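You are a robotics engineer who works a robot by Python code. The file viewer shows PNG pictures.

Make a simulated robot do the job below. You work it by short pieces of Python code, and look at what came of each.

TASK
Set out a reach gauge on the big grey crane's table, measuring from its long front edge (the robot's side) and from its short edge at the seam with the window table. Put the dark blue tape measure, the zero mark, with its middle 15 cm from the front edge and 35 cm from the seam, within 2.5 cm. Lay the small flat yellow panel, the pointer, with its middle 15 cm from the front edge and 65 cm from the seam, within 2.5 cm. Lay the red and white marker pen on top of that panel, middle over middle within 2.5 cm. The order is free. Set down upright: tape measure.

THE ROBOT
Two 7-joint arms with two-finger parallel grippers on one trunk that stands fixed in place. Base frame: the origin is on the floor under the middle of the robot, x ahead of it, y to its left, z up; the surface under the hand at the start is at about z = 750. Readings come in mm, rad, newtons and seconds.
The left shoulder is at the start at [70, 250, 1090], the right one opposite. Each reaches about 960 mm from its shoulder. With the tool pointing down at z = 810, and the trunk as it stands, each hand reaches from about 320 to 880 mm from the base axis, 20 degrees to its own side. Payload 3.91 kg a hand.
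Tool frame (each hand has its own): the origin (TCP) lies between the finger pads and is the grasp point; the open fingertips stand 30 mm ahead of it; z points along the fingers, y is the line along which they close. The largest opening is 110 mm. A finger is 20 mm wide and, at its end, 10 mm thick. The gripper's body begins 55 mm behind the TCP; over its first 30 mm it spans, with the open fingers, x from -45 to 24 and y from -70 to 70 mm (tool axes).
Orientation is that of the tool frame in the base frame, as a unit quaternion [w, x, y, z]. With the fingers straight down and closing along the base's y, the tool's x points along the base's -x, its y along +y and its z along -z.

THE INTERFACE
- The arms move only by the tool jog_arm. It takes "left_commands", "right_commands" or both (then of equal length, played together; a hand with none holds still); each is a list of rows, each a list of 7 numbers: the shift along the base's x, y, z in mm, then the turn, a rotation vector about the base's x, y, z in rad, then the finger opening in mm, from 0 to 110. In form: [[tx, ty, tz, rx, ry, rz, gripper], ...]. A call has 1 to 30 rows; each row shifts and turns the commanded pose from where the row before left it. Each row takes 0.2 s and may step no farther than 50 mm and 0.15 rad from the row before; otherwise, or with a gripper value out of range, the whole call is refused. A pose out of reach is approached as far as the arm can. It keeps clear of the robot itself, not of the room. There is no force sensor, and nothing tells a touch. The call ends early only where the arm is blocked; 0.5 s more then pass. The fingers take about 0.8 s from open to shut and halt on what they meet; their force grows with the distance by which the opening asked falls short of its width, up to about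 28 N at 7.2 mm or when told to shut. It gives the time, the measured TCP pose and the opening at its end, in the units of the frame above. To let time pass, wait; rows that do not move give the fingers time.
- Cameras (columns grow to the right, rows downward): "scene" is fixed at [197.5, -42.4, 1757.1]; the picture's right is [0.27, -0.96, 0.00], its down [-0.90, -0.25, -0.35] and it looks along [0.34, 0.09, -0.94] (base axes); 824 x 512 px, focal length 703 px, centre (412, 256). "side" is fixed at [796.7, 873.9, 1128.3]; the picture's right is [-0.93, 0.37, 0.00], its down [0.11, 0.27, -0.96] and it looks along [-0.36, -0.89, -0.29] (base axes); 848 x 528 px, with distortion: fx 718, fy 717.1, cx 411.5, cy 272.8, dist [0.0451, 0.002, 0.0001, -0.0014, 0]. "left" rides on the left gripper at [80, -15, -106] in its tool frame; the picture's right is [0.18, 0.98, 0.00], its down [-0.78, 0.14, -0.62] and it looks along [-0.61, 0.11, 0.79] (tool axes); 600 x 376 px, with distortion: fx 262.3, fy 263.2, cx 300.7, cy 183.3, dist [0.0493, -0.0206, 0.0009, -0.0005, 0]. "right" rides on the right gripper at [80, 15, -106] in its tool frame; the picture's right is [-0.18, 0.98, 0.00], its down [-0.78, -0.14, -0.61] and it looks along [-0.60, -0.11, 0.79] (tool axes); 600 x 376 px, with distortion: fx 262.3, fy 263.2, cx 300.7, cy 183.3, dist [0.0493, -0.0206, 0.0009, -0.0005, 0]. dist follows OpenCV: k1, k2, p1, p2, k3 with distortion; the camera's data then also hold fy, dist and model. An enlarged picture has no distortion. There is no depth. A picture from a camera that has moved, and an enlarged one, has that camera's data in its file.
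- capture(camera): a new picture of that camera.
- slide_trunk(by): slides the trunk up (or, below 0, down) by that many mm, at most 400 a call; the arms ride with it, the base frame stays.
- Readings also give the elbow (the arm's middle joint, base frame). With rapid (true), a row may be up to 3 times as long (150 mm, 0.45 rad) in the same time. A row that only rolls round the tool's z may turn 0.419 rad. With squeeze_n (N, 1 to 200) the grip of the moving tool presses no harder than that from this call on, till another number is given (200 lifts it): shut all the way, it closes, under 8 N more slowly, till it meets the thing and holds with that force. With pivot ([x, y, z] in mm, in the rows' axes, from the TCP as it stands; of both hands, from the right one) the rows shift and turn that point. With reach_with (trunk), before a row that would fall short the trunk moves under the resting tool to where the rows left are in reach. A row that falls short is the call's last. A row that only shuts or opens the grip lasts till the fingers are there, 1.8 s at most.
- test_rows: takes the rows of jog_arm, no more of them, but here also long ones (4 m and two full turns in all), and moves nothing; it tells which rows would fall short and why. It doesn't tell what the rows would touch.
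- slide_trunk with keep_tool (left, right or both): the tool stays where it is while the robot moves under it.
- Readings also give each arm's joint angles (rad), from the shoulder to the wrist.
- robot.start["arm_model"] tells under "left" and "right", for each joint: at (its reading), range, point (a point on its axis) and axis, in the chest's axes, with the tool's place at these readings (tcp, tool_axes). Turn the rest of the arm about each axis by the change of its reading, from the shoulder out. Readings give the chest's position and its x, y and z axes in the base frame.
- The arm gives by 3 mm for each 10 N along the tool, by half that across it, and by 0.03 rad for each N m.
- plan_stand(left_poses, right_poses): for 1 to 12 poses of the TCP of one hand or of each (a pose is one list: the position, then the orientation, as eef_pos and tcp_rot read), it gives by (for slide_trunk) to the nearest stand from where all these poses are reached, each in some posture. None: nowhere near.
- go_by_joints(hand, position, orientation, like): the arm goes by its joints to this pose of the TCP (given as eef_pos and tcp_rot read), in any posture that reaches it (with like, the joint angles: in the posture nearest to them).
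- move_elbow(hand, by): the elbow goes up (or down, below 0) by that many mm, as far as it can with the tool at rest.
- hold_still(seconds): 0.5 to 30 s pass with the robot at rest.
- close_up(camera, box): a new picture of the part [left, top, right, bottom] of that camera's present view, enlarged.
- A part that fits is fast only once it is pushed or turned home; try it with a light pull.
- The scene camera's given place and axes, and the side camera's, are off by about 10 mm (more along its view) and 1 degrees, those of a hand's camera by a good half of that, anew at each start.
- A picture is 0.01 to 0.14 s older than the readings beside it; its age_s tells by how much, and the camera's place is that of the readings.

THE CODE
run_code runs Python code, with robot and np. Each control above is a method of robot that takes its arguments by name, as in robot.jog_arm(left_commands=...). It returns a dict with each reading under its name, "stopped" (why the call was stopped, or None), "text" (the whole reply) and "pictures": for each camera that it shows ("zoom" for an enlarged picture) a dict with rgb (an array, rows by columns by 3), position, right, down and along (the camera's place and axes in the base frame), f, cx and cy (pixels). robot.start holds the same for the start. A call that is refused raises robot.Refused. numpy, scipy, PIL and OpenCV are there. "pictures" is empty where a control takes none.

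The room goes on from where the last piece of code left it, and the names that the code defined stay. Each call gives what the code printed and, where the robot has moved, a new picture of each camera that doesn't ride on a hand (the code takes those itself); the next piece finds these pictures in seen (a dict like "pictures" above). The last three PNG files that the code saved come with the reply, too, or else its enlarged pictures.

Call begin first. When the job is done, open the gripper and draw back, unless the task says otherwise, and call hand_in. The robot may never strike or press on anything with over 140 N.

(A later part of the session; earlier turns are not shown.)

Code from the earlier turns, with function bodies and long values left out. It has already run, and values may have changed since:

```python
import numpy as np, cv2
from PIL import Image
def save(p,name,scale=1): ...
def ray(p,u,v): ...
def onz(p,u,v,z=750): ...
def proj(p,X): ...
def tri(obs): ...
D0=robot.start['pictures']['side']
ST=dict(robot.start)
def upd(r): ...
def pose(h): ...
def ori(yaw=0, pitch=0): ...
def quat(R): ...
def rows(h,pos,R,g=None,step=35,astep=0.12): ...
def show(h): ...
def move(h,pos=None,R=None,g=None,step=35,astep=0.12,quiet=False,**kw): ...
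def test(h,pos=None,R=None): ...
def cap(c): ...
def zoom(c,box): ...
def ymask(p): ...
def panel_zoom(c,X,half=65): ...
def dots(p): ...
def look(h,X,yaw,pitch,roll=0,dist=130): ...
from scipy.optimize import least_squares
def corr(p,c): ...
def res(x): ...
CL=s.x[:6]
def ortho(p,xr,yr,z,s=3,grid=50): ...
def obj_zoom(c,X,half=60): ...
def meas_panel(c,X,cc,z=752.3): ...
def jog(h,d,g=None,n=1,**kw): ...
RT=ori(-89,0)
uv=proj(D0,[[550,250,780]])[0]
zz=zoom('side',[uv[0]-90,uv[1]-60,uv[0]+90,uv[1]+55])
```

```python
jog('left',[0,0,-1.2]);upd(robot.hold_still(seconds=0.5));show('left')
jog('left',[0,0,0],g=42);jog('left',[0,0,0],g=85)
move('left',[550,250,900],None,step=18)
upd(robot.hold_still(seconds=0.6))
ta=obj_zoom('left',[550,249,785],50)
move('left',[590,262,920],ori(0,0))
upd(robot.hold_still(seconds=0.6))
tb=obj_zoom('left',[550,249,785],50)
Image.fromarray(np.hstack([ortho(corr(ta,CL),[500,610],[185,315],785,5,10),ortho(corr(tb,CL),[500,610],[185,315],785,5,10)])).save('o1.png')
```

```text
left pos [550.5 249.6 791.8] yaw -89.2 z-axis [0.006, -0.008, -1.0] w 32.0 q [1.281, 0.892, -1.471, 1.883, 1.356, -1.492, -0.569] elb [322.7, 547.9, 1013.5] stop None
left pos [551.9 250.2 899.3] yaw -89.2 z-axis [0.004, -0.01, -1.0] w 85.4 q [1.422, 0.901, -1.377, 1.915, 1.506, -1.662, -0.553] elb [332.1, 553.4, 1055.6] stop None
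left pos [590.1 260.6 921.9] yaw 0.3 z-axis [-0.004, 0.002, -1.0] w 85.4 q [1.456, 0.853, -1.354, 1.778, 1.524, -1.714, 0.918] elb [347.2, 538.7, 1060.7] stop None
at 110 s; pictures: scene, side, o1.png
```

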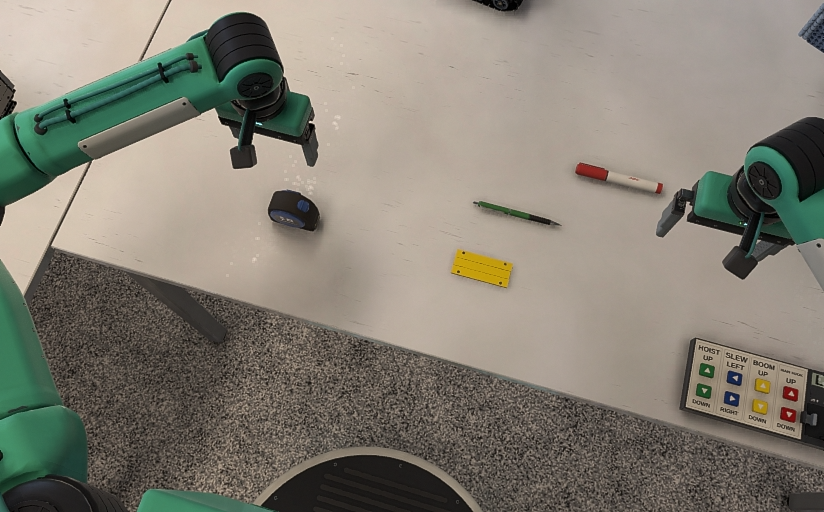

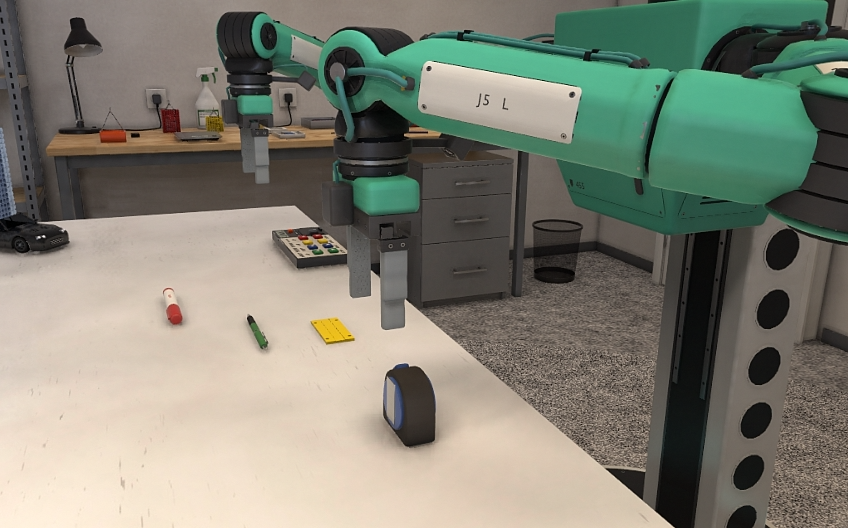

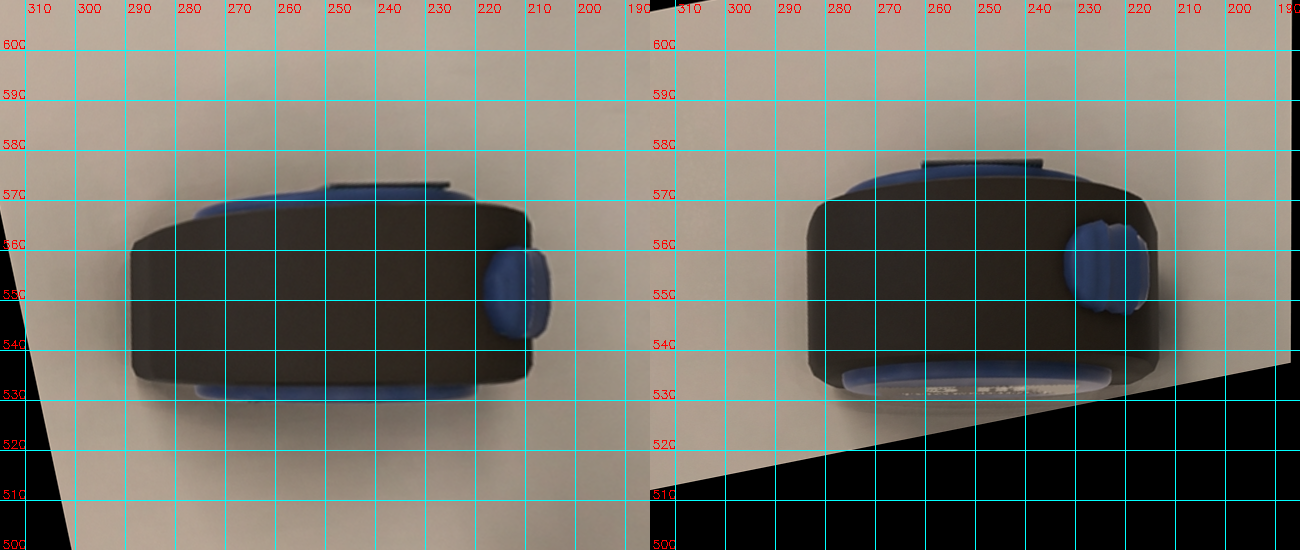

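```python
move('left',[520,390,980],ori(0,0),g=110)
PZR=[]
for pos,yaw,pitch in [([560,-60,920],0,0),([550,-51,880],45,0),([550,-51,880],90,0),([560,-110,880],90,25),([550,-51,950],120,0),([550,-51,880],-30,0)]:
    t=robot.test_rows(right_commands=rows('right',pos,ori(yaw,pitch)))['text']
    if 'every row' not in t: print(t);continue
    r=move('right',pos,ori(yaw,pitch))
    if r['stopped']:break
    upd(robot.hold_still(seconds=0.5))
    pz=panel_zoom('right',[550.4,-51.5,753]);PZR.append(pz)
    ds=dots(pz);print(len(ds),np.mean([onz(pz,*d,752.3) for d in ds],0))
D0s=np.array([[550.4+a,-51.5+b] for a in(-16,16) for b in(-33,33)])
OBS=[]
for p in PZR:
    for d in dots(p):
        X=onz(p,*d,753);i=np.argmin(np.linalg.norm(D0s-X[:2],axis=1));OBS.append((p,i,np.array(d)))
s=least_squares(lambda x:np.r_[res(x),(x[14]-752.5)/0.7],np.r_[np.zeros(6),D0s.ravel(),753])
CR=s.x[:6];print(np.degrees(CR[:3]).round(2).tolist(),CR[3:],s.x[6:14].reshape(4,2).mean(0),s.x[14],np.std(s.fun)*0.5)
```

```text
left pos [517.9 389.8 979.4] yaw 0.0 z-axis [-0.002, -0.002, -1.0] w 109.9 q [1.477, 1.199, -1.251, 1.929, 1.621, -1.796, 0.731] elb [231.3, 615.9, 1087.5] stop None
right pos [558.1 -59.3 920.4] yaw -0.2 z-axis [-0.002, 0.004, -1.0] w 110.1 q [1.464, 0.456, -1.381, 1.766, 1.503, -1.724, 1.3] elb [437.7, -408.0, 1054.3] stop None
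4 [550.9 -49.4 752.3]
right pos [548.2 -53.1 879. ] yaw 45.0 z-axis [0.004, 0.002, -1.0] w 110.1 q [1.428, 0.452, -1.442, 1.789, 1.452, -1.658, 0.536] elb [435.3, -406.3, 1039.5] stop None
4 [549.1 -50.2 752.3]
right pos [551.3 -49.2 880.9] yaw 89.8 z-axis [0.0, 0.0, -1.0] w 110.1 q [1.454, 0.445, -1.468, 1.778, 1.471, -1.642, -0.244] elb [438.9, -407.5, 1047.5] stop None
4 [548.3 -51.2 752.3]
right pos [ 560.9 -111.5  879.8] yaw 90.2 z-axis [-0.002, 0.426, -0.905] w 110.1 q [1.278, 0.745, -1.288, 1.864, 1.595, -1.319, -0.51] elb [368.3, -506.5, 1007.7] stop None
4 [548.4 -49.9 752.3]
right pos [550.5 -48.8 951.4] yaw 120.4 z-axis [-0.001, -0.002, -1.0] w 110.1 q [1.55, 0.438, -1.412, 1.772, 1.581, -1.721, -0.768] elb [436.7, -403.2, 1087.4] stop None
4 [548.4 -53.4 752.3]
right pos [550.1 -51.8 880.1] yaw -30.3 z-axis [-0.008, -0.006, -1.0] w 110.1 q [1.442, 0.445, -1.449, 1.777, 1.473, -1.663, 1.85] elb [435.7, -404.3, 1043.9] stop None
4 [552.8 -50.  752.3]
[-0.28, 0.03, -0.23] [-2.3 -1.2  0.6] [550.8 -52. ] 753.7766244045877 0.22842412952706162
at 128 s; pictures: scene, side, 230_zoom.png, 235_zoom.png, 240_zoom.png
```

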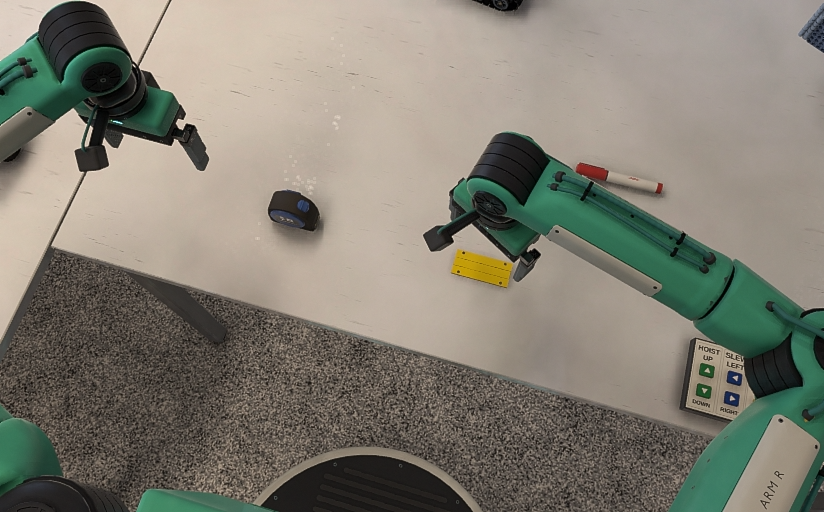

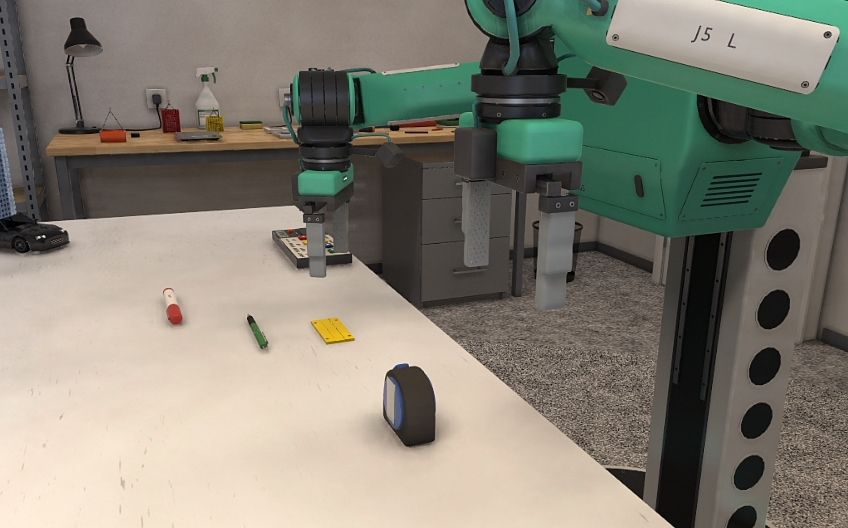

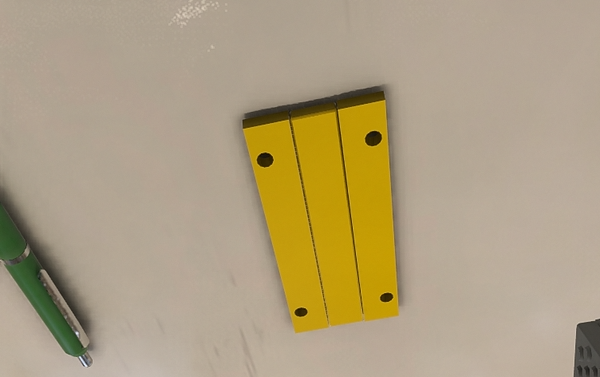

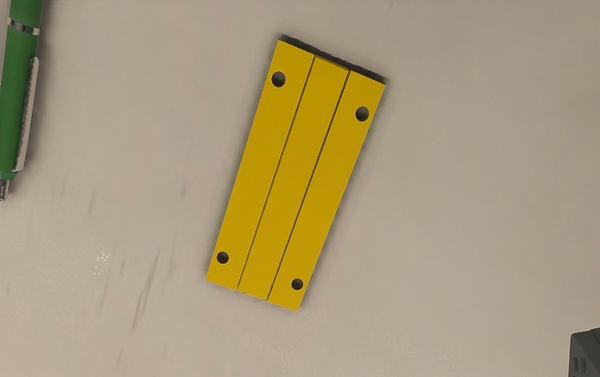

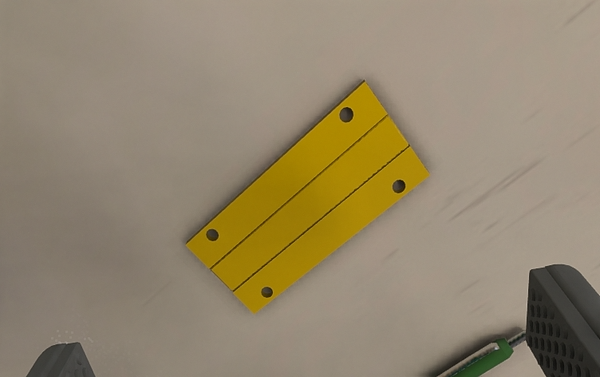

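```python
move('right',[700,-170,900],ori(0,0))
move('right',[770,-222,880],ori(0,0))
upd(robot.hold_still(seconds=0.5))
ma=obj_zoom('right',[753,-222,759],70)
move('right',[753,-215,890],ori(90,0),g=60)
upd(robot.hold_still(seconds=0.5))
mb=obj_zoom('right',[753,-222,759],70)
Image.fromarray(np.vstack([ortho(corr(ma,CR),[720,790],[-310,-130],759,6,10),ortho(corr(mb,CR),[720,790],[-310,-130],759,6,10)])).save('o1.png')
zz=zoom('side',[135,275,215,335]);save(zz,'z.png')
```

```text
right pos [ 700.6 -168.6  900.1] yaw 0.0 z-axis [0.002, 0.002, -1.0] w 110.1 q [1.484, 0.503, -1.422, 1.326, 1.47, -1.648, 0.813] elb [426.6, -424.5, 1063.6] stop None
right pos [ 770.8 -225.3  878.7] yaw -0.0 z-axis [-0.002, 0.006, -1.0] w 110.1 q [1.491, 0.442, -1.447, 0.995, 1.466, -1.6, 0.548] elb [440.2, -403.1, 1063.4] stop None
right pos [ 752.5 -213.7  892.4] yaw 89.8 z-axis [-0.001, -0.004, -1.0] w 59.6 q [1.525, 0.466, -1.485, 1.084, 1.501, -1.609, -0.953] elb [435.8, -412.9, 1073.9] stop None
at 135 s; pictures: scene, side, o1.png, z.png
```

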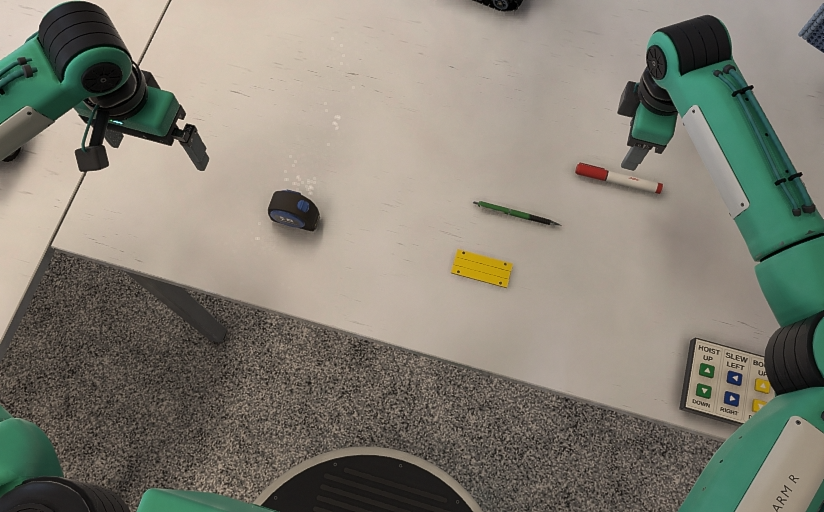

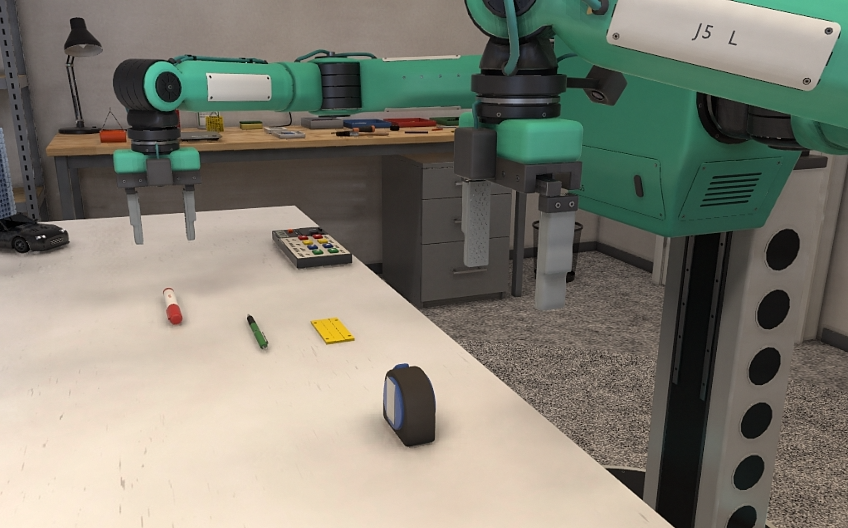

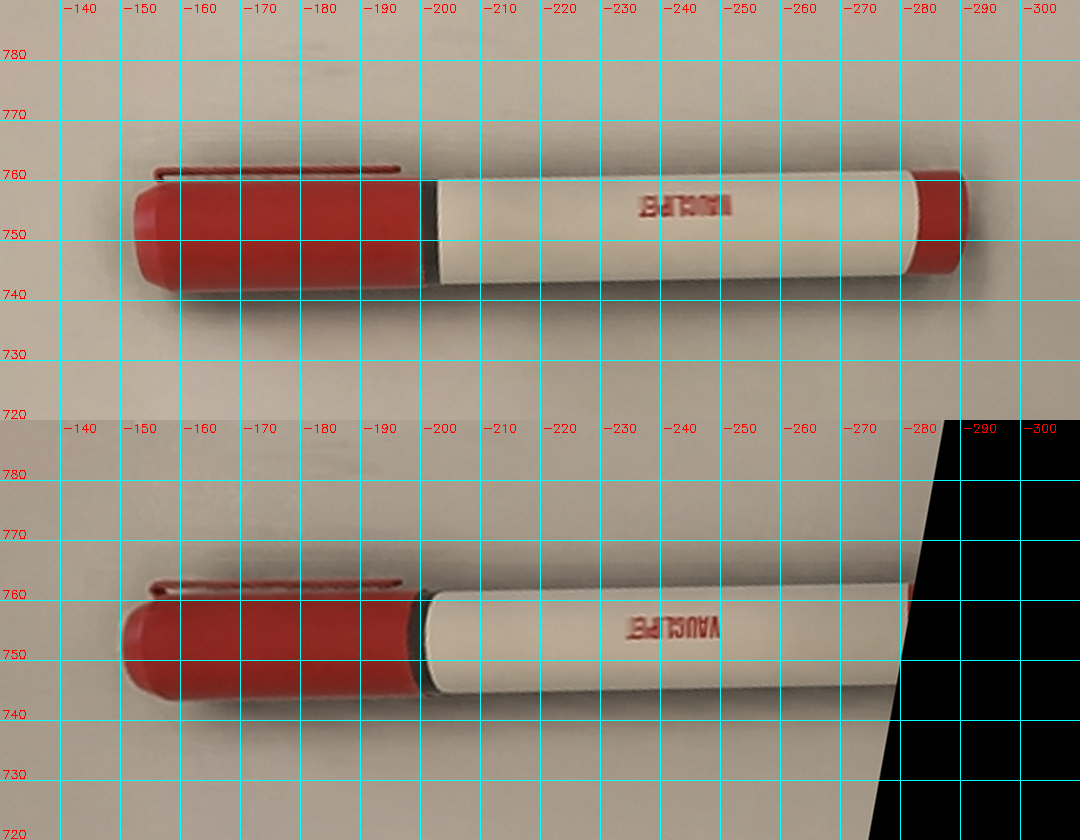

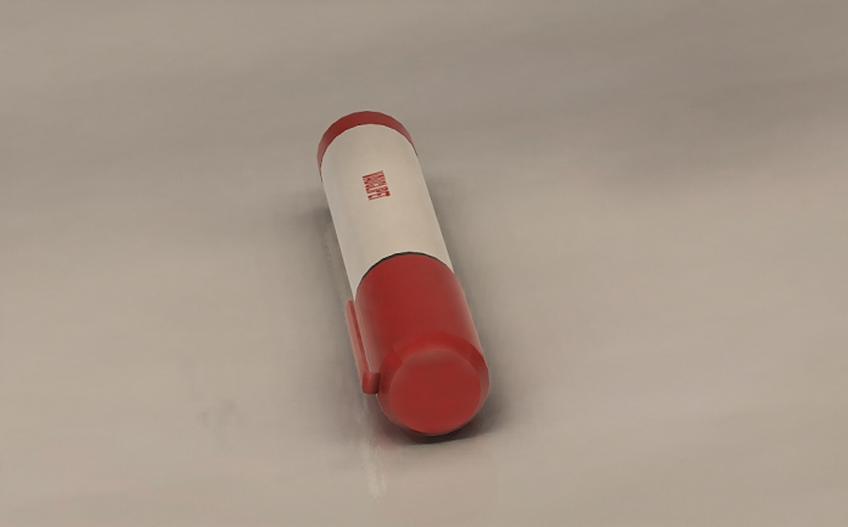

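```python
RM=ori(91,0)
move('right',[753,-221,830],RM,g=46,step=20)
upd(robot.hold_still(seconds=0.8))
mc=obj_zoom('right',[753,-221,759],60)
Image.fromarray(ortho(corr(mc,CR),[720,790],[-310,-130],759,6,10)).save('o1.png')
move('right',[753,-221,806],RM,step=10)
upd(robot.hold_still(seconds=0.8))
save(cap('right'),'r.png',2)
```

```text
right pos [ 753.7 -221.   828. ] yaw 91.3 z-axis [0.001, -0.004, -1.0] w 45.9 q [1.436, 0.469, -1.492, 1.072, 1.452, -1.524, -0.993] elb [430.9, -412.1, 1039.0] stop None
right pos [ 752.8 -219.9  805.5] yaw 90.8 z-axis [-0.003, 0.003, -1.0] w 45.9 q [1.429, 0.468, -1.531, 1.063, 1.473, -1.485, -0.99] elb [430.7, -412.2, 1031.5] stop None
at 139 s; pictures: scene, side, o1.png, r.png
```

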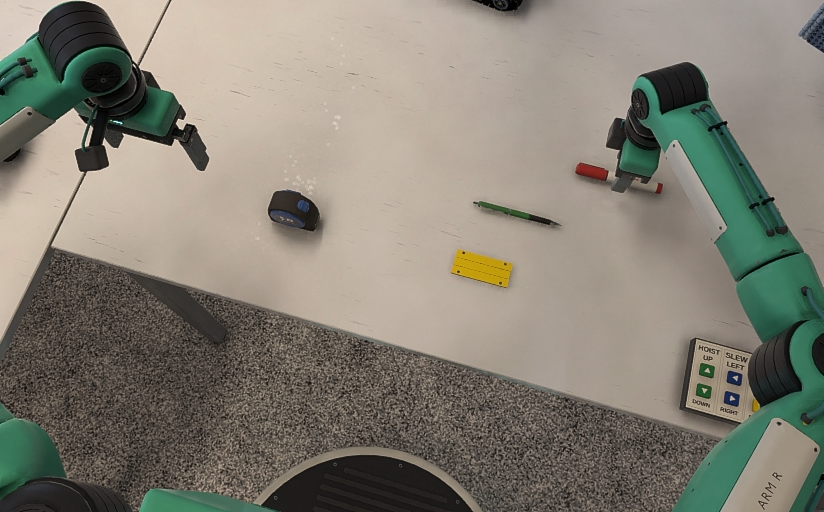

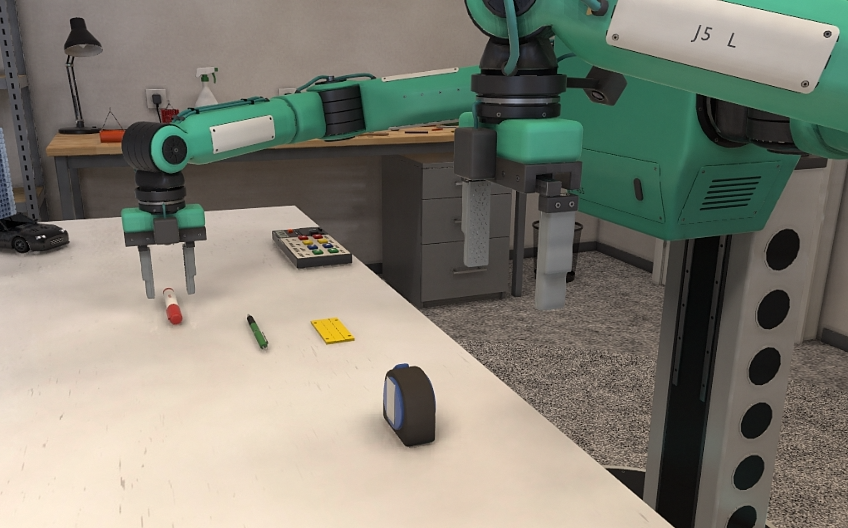

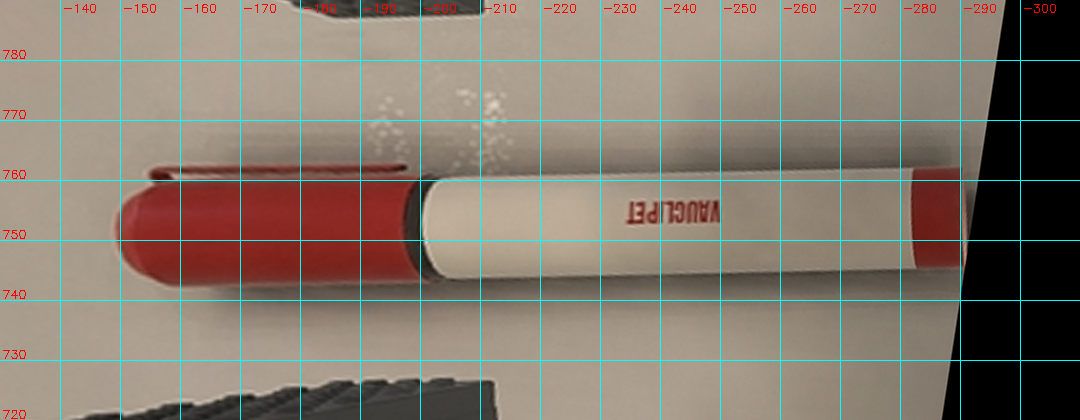

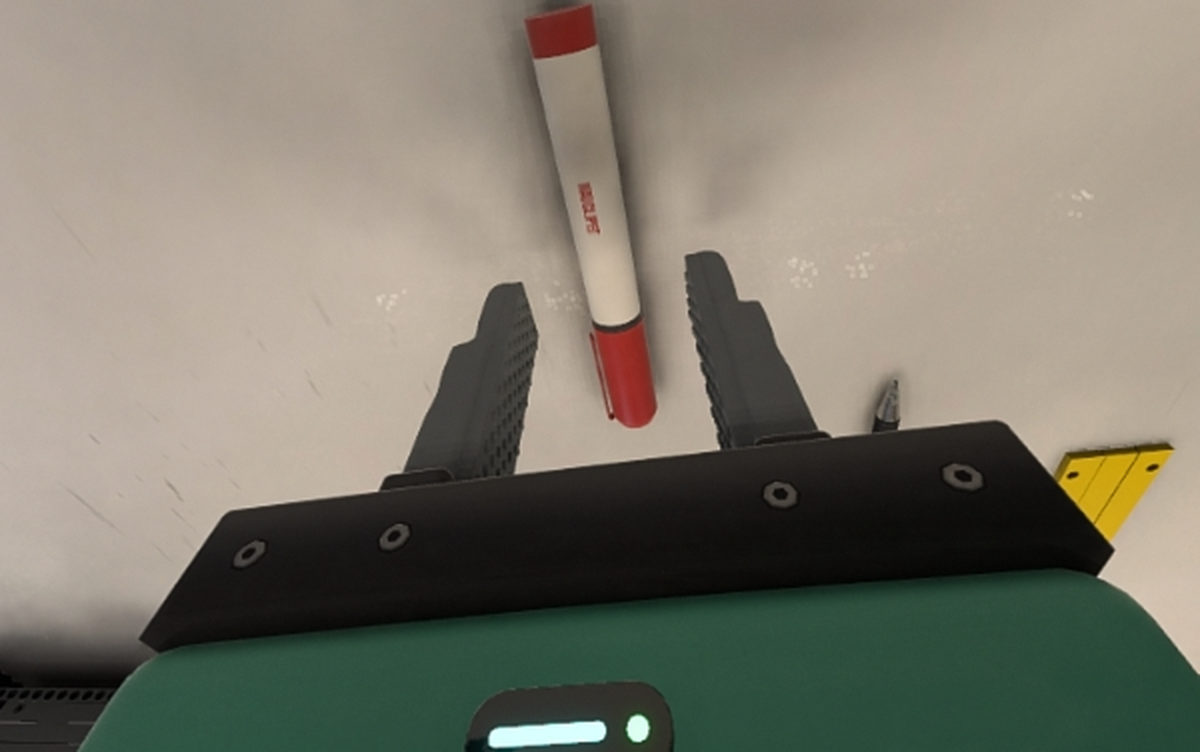

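```python
move('right',[752.7,-220.5,783],None,step=6)
upd(robot.hold_still(seconds=0.6));show('right')
jog('right',[0,0,0],g=26)
jog('right',[0,0,0],g=0,squeeze_n=12)
upd(robot.hold_still(seconds=0.6));show('right')
MG=pose('right')
mg=cap('right');save(mg,'r.png',2)
zz=zoom('side',[125,265,225,335]);save(zz,'z.png')
```

```text
right pos [ 752.6 -221.2  782.8] yaw 90.8 z-axis [-0.001, 0.004, -1.0] w 45.9 q [1.395, 0.457, -1.541, 1.04, 1.459, -1.443, -0.998] elb [431.0, -408.7, 1022.7] stop None
right pos [ 752.5 -221.1  782.9] yaw 90.8 z-axis [-0.001, 0.004, -1.0] w 45.9 q [1.395, 0.459, -1.541, 1.04, 1.459, -1.443, -0.998] elb [431.0, -408.7, 1022.7] stop None
right pos [ 752.3 -220.9  783.2] yaw 90.8 z-axis [0.004, 0.001, -1.0] w 15.9 q [1.395, 0.461, -1.541, 1.047, 1.456, -1.442, -0.993] elb [432.8, -413.0, 1025.4] stop None
at 143 s; pictures: scene, side, r.png, z.png
```

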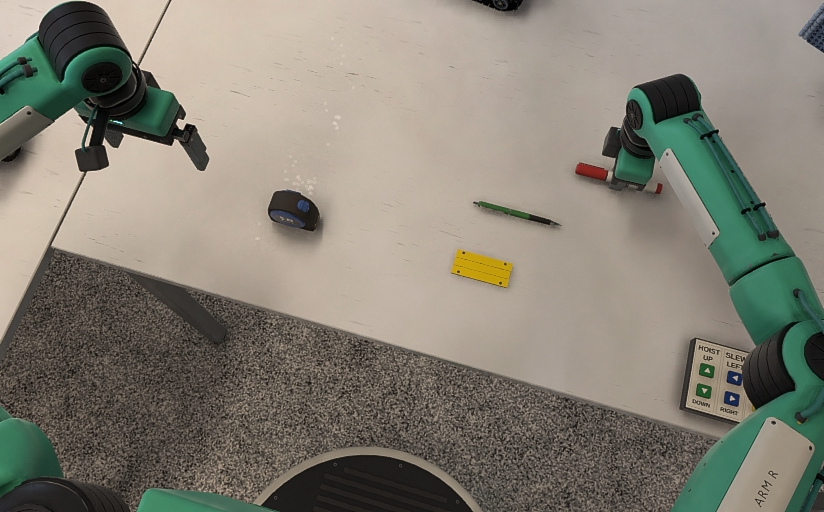

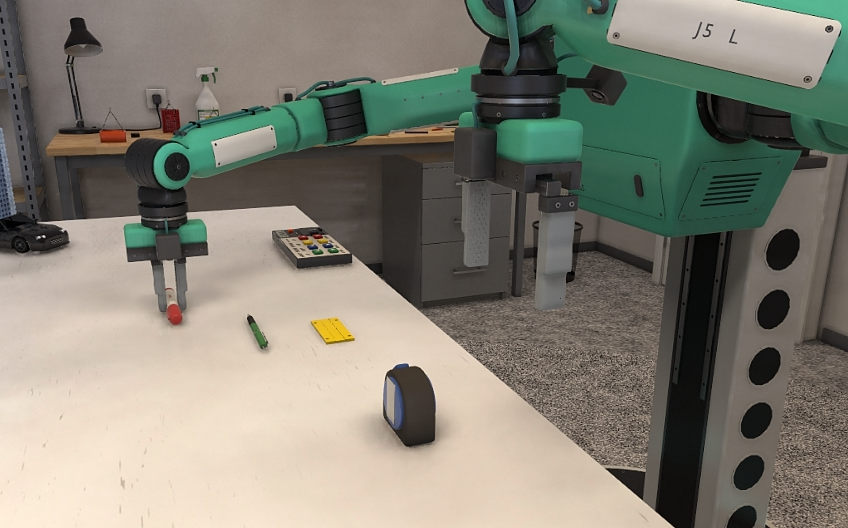

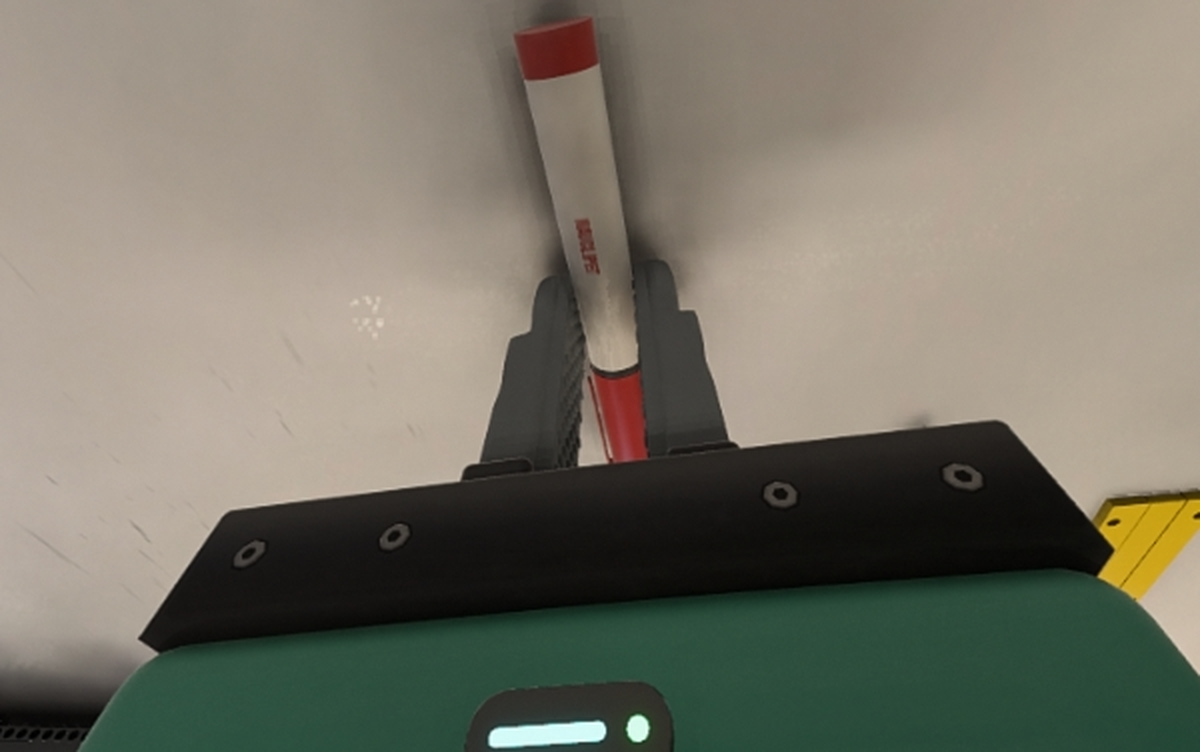

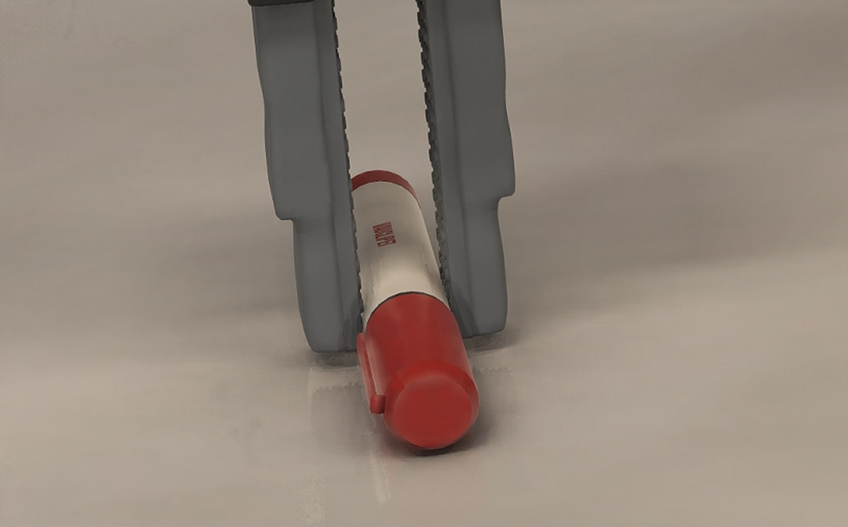

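```python
jog('right',[0,0,45],n=6);show('right')
if ST['right_width']>13:
    move('right',[550.7,-51.8,830],ori(90.3,0),step=20)
    move('right',[550.7,-51.8,798],None,step=8)
    upd(robot.hold_still(seconds=0.8));show('right')
save(cap('right'),'r.png',2)
uv=proj(D0,[[550,-51.5,755]])[0];zz=zoom('side',[uv[0]-55,uv[1]-45,uv[0]+55,uv[1]+30]);save(zz,'z.png')
```

```text
right pos [ 752.3 -221.8  829. ] yaw 90.8 z-axis [0.004, 0.001, -1.0] w 15.9 q [1.443, 0.475, -1.511, 1.077, 1.468, -1.511, -0.983] elb [435.4, -416.3, 1042.0] stop None
right pos [551.7 -51.3 829.7] yaw 90.3 z-axis [-0.004, 0.001, -1.0] w 15.9 q [1.408, 0.45, -1.545, 1.765, 1.419, -1.552, -0.262] elb [433.8, -404.8, 1030.8] stop None
right pos [549.6 -51.2 799.4] yaw 90.3 z-axis [-0.006, 0.003, -1.0] w 15.9 q [1.372, 0.445, -1.581, 1.747, 1.377, -1.503, -0.267] elb [430.4, -406.0, 1018.1] stop None
right pos [549.7 -51.4 799.7] yaw 90.3 z-axis [-0.006, 0.003, -1.0] w 15.9 q [1.372, 0.447, -1.581, 1.749, 1.377, -1.503, -0.267] elb [435.6, -405.6, 1018.4] stop None
at 150 s; pictures: scene, side, r.png, z.png
```

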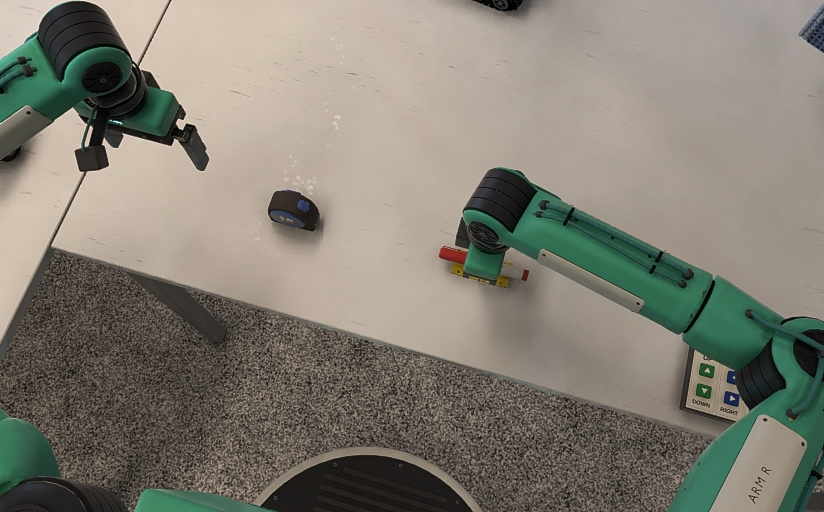

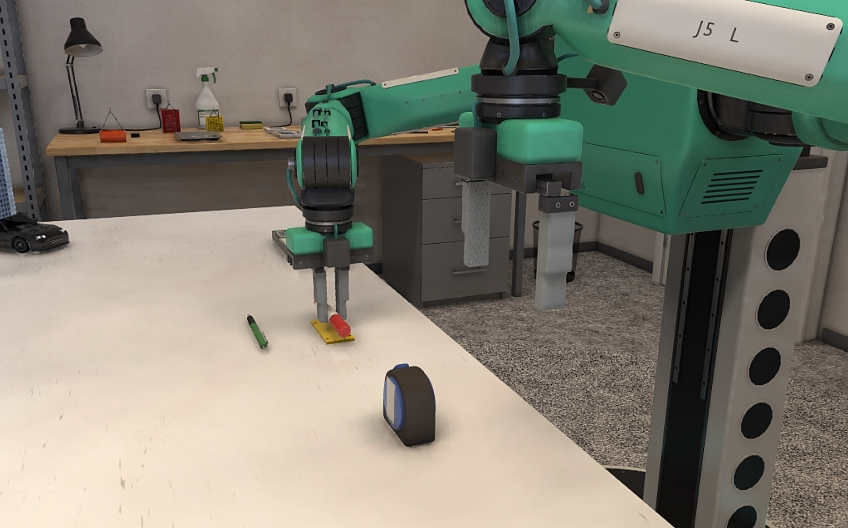

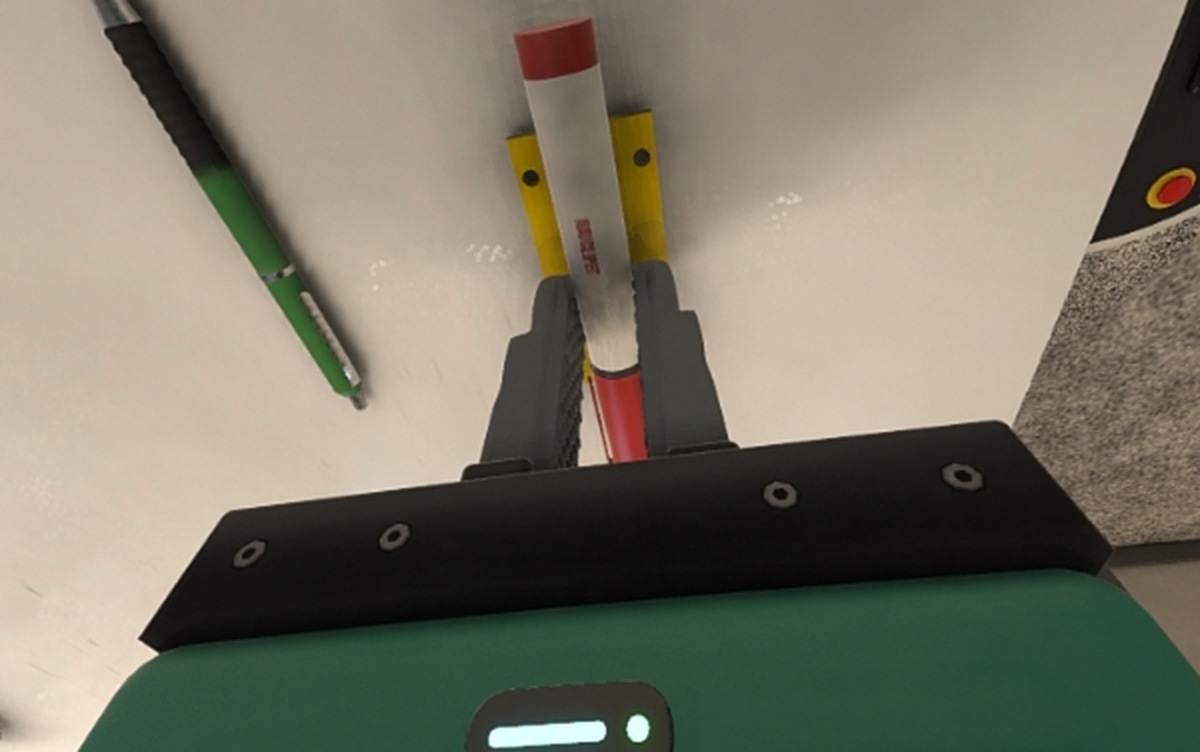

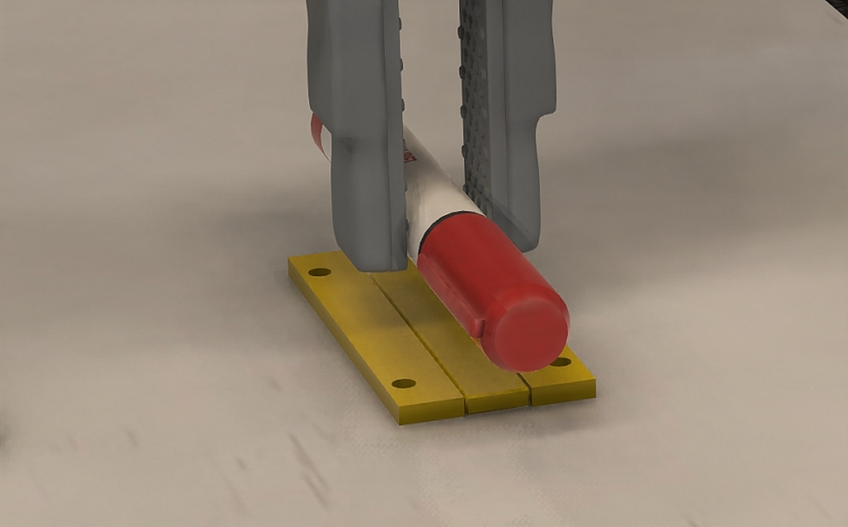

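```python
move('right',[550.7,-51.8,790],None,step=3)
upd(robot.hold_still(seconds=0.5));show('right')
move('right',[550.7,-51.8,786.6],None,step=1.5)
upd(robot.hold_still(seconds=0.8));show('right')
save(cap('right'),'r.png',2)
zz=zoom('side',[uv[0]-55,uv[1]-45,uv[0]+55,uv[1]+30]);save(zz,'z.png')
```

```text
right pos [551.4 -52.1 789.4] yaw 90.2 z-axis [-0.006, 0.003, -1.0] w 15.9 q [1.358, 0.443, -1.588, 1.737, 1.363, -1.492, -0.272] elb [430.8, -403.2, 1014.1] stop None
right pos [551.3 -52.  789.4] yaw 90.3 z-axis [-0.006, 0.003, -1.0] w 15.9 q [1.358, 0.443, -1.588, 1.737, 1.363, -1.492, -0.272] elb [430.8, -403.2, 1014.1] stop None
right pos [550.4 -50.9 787.1] yaw 90.3 z-axis [-0.003, 0.003, -1.0] w 15.9 q [1.354, 0.445, -1.59, 1.737, 1.36, -1.489, -0.274] elb [431.4, -404.9, 1012.0] stop None
right pos [550.5 -50.7 787.1] yaw 90.3 z-axis [-0.006, 0.003, -1.0] w 15.9 q [1.354, 0.445, -1.588, 1.737, 1.361, -1.489, -0.274] elb [431.4, -404.9, 1012.0] stop None
at 153 s; pictures: scene, side, r.png, z.png
```

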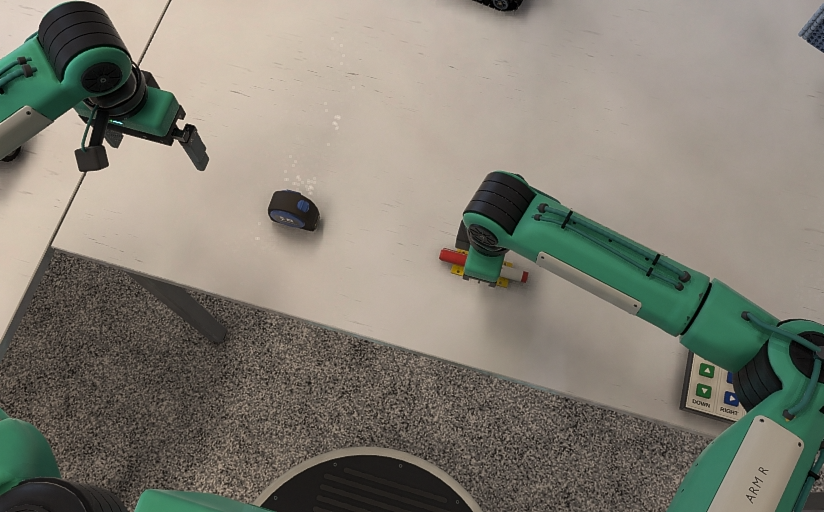

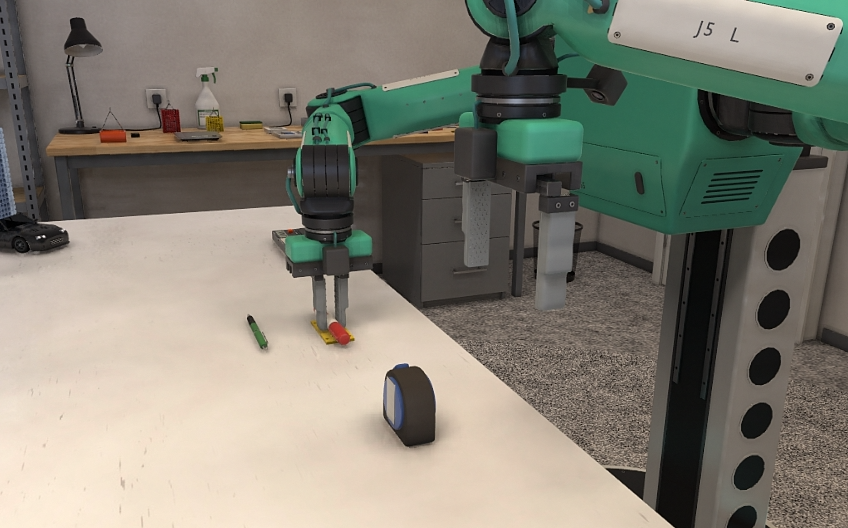

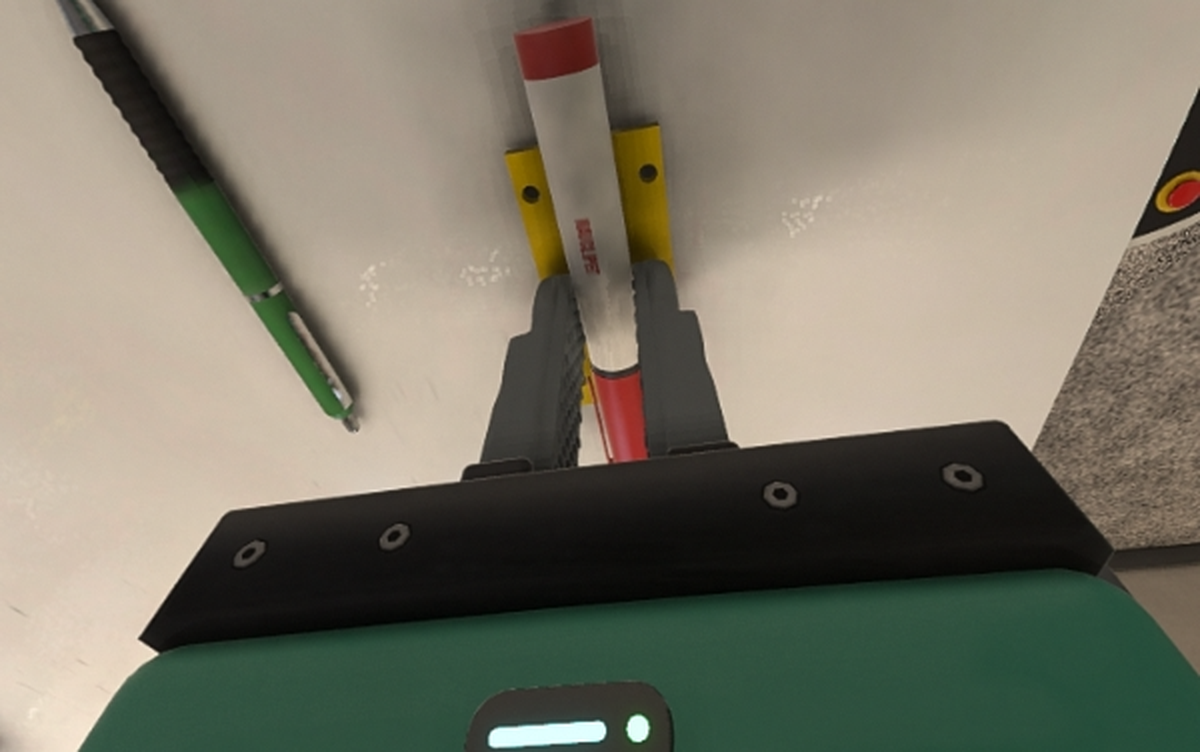

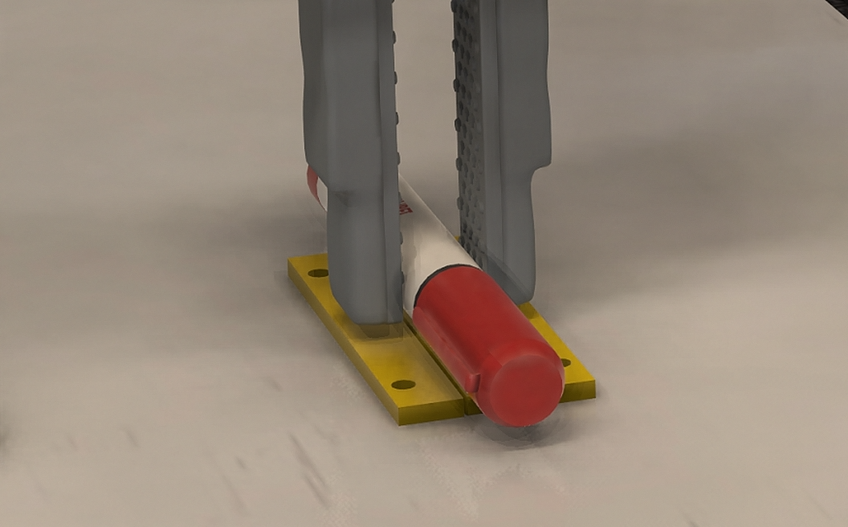

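```python
jog('right',[0,0,-0.4])
jog('right',[0,0,0],g=20)
upd(robot.hold_still(seconds=1.5));show('right')
za=zoom('side',[uv[0]-55,uv[1]-45,uv[0]+55,uv[1]+30])
jog('right',[0,0,0],g=27)
upd(robot.hold_still(seconds=3));show('right')
zb=zoom('side',[uv[0]-55,uv[1]-45,uv[0]+55,uv[1]+30])
Image.fromarray(np.hstack([za['rgb'][:,200:700],zb['rgb'][:,200:700]])).save('z.png')
save(cap('right'),'r.png',2)
```

```text
right pos [550.3 -52.  785.1] yaw 90.3 z-axis [-0.006, 0.003, -1.0] w 20.1 q [1.353, 0.445, -1.592, 1.738, 1.358, -1.489, -0.272] elb [428.0, -404.9, 1009.5] stop None
right pos [550.3 -51.9 785.4] yaw 90.2 z-axis [-0.004, 0.001, -1.0] w 26.6 q [1.353, 0.443, -1.59, 1.737, 1.36, -1.489, -0.272] elb [428.0, -404.9, 1009.5] stop None
at 159 s; pictures: scene, side, z.png, r.png
```

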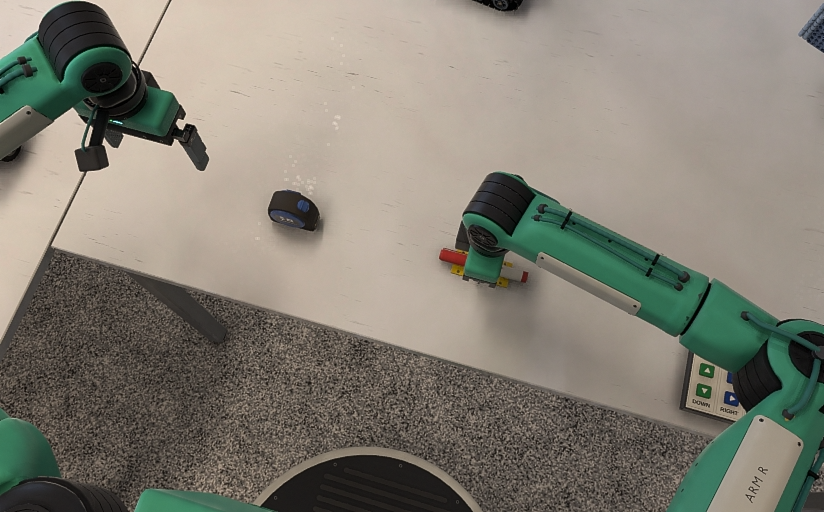

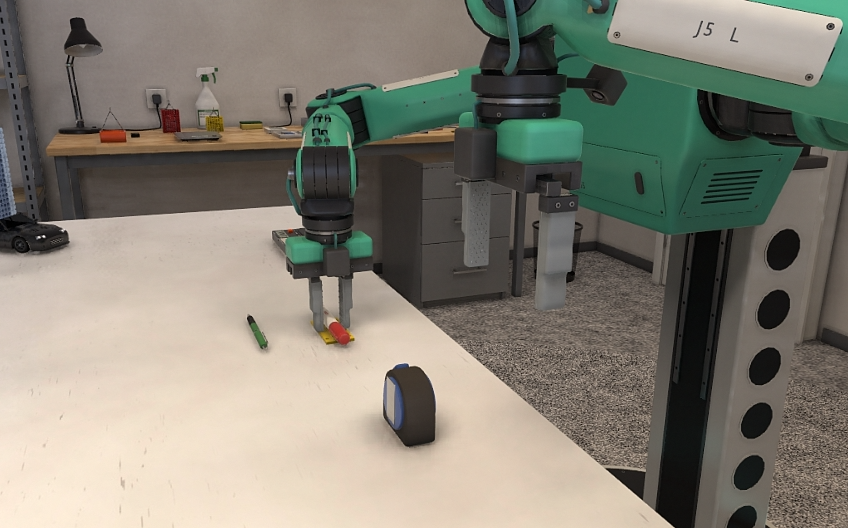

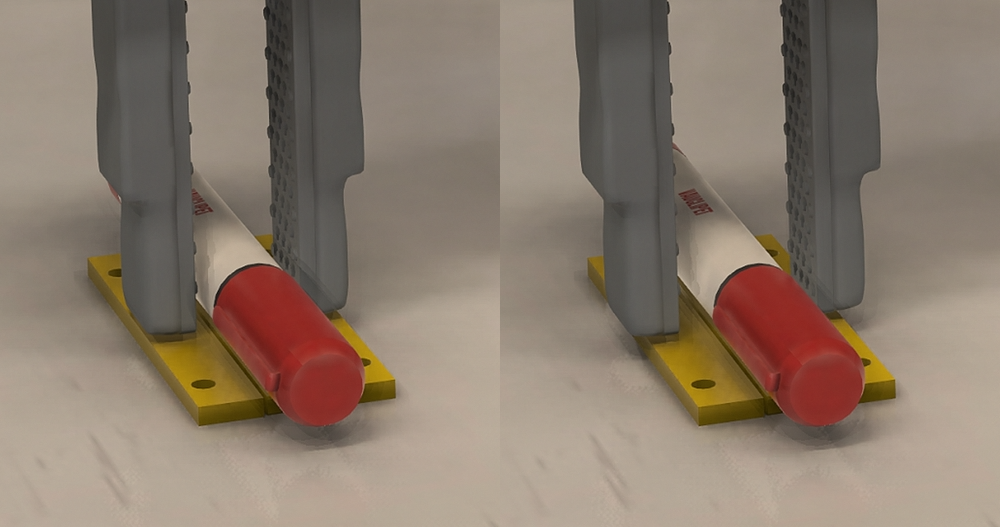

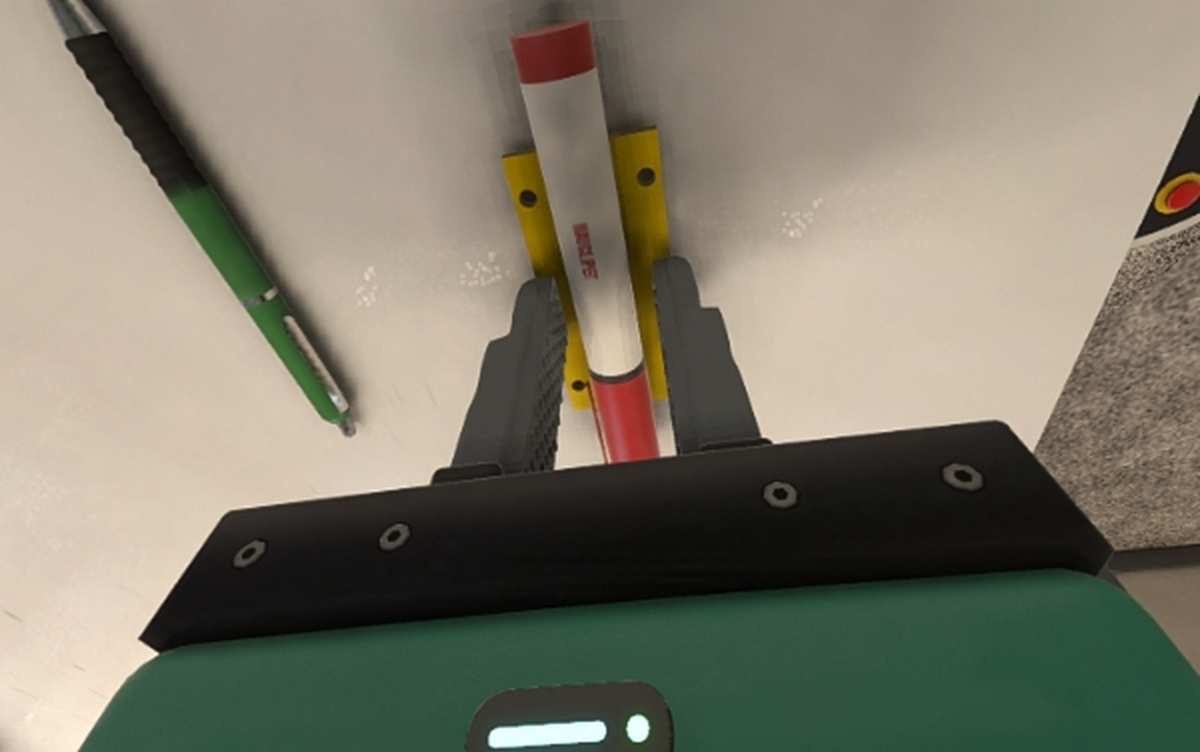

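```python
jog('right',[0,0,0],g=46)
jog('right',[0,0,40],n=6)
move('right',[551,-45,890],None,g=110,step=20)
upd(robot.hold_still(seconds=0.6))
fa=obj_zoom('right',[550,-52,759],75)
move('right',[575,-55,900],ori(0,0))
upd(robot.hold_still(seconds=0.6))
fb=obj_zoom('right',[550,-52,759],75)
Image.fromarray(np.vstack([ortho(corr(fa,CR),[515,585],[-140,40],762.5,6,10),ortho(corr(fb,CR),[515,585],[-140,40],762.5,6,10),ortho(corr(fb,CR),[515,585],[-140,40],754,6,10)])).save('o1.png')
```

```text
right pos [551.5 -43.6 889.9] yaw 90.2 z-axis [-0.0, 0.003, -1.0] w 110.2 q [1.485, 0.433, -1.489, 1.77, 1.501, -1.627, -0.243] elb [442.3, -402.0, 1061.1] stop None
right pos [575.9 -53.5 900.2] yaw -0.0 z-axis [-0.004, 0.008, -1.0] w 110.2 q [1.478, 0.436, -1.452, 1.705, 1.499, -1.653, 1.258] elb [439.1, -399.6, 1059.6] stop None
at 167 s; pictures: scene, side, o1.png
```

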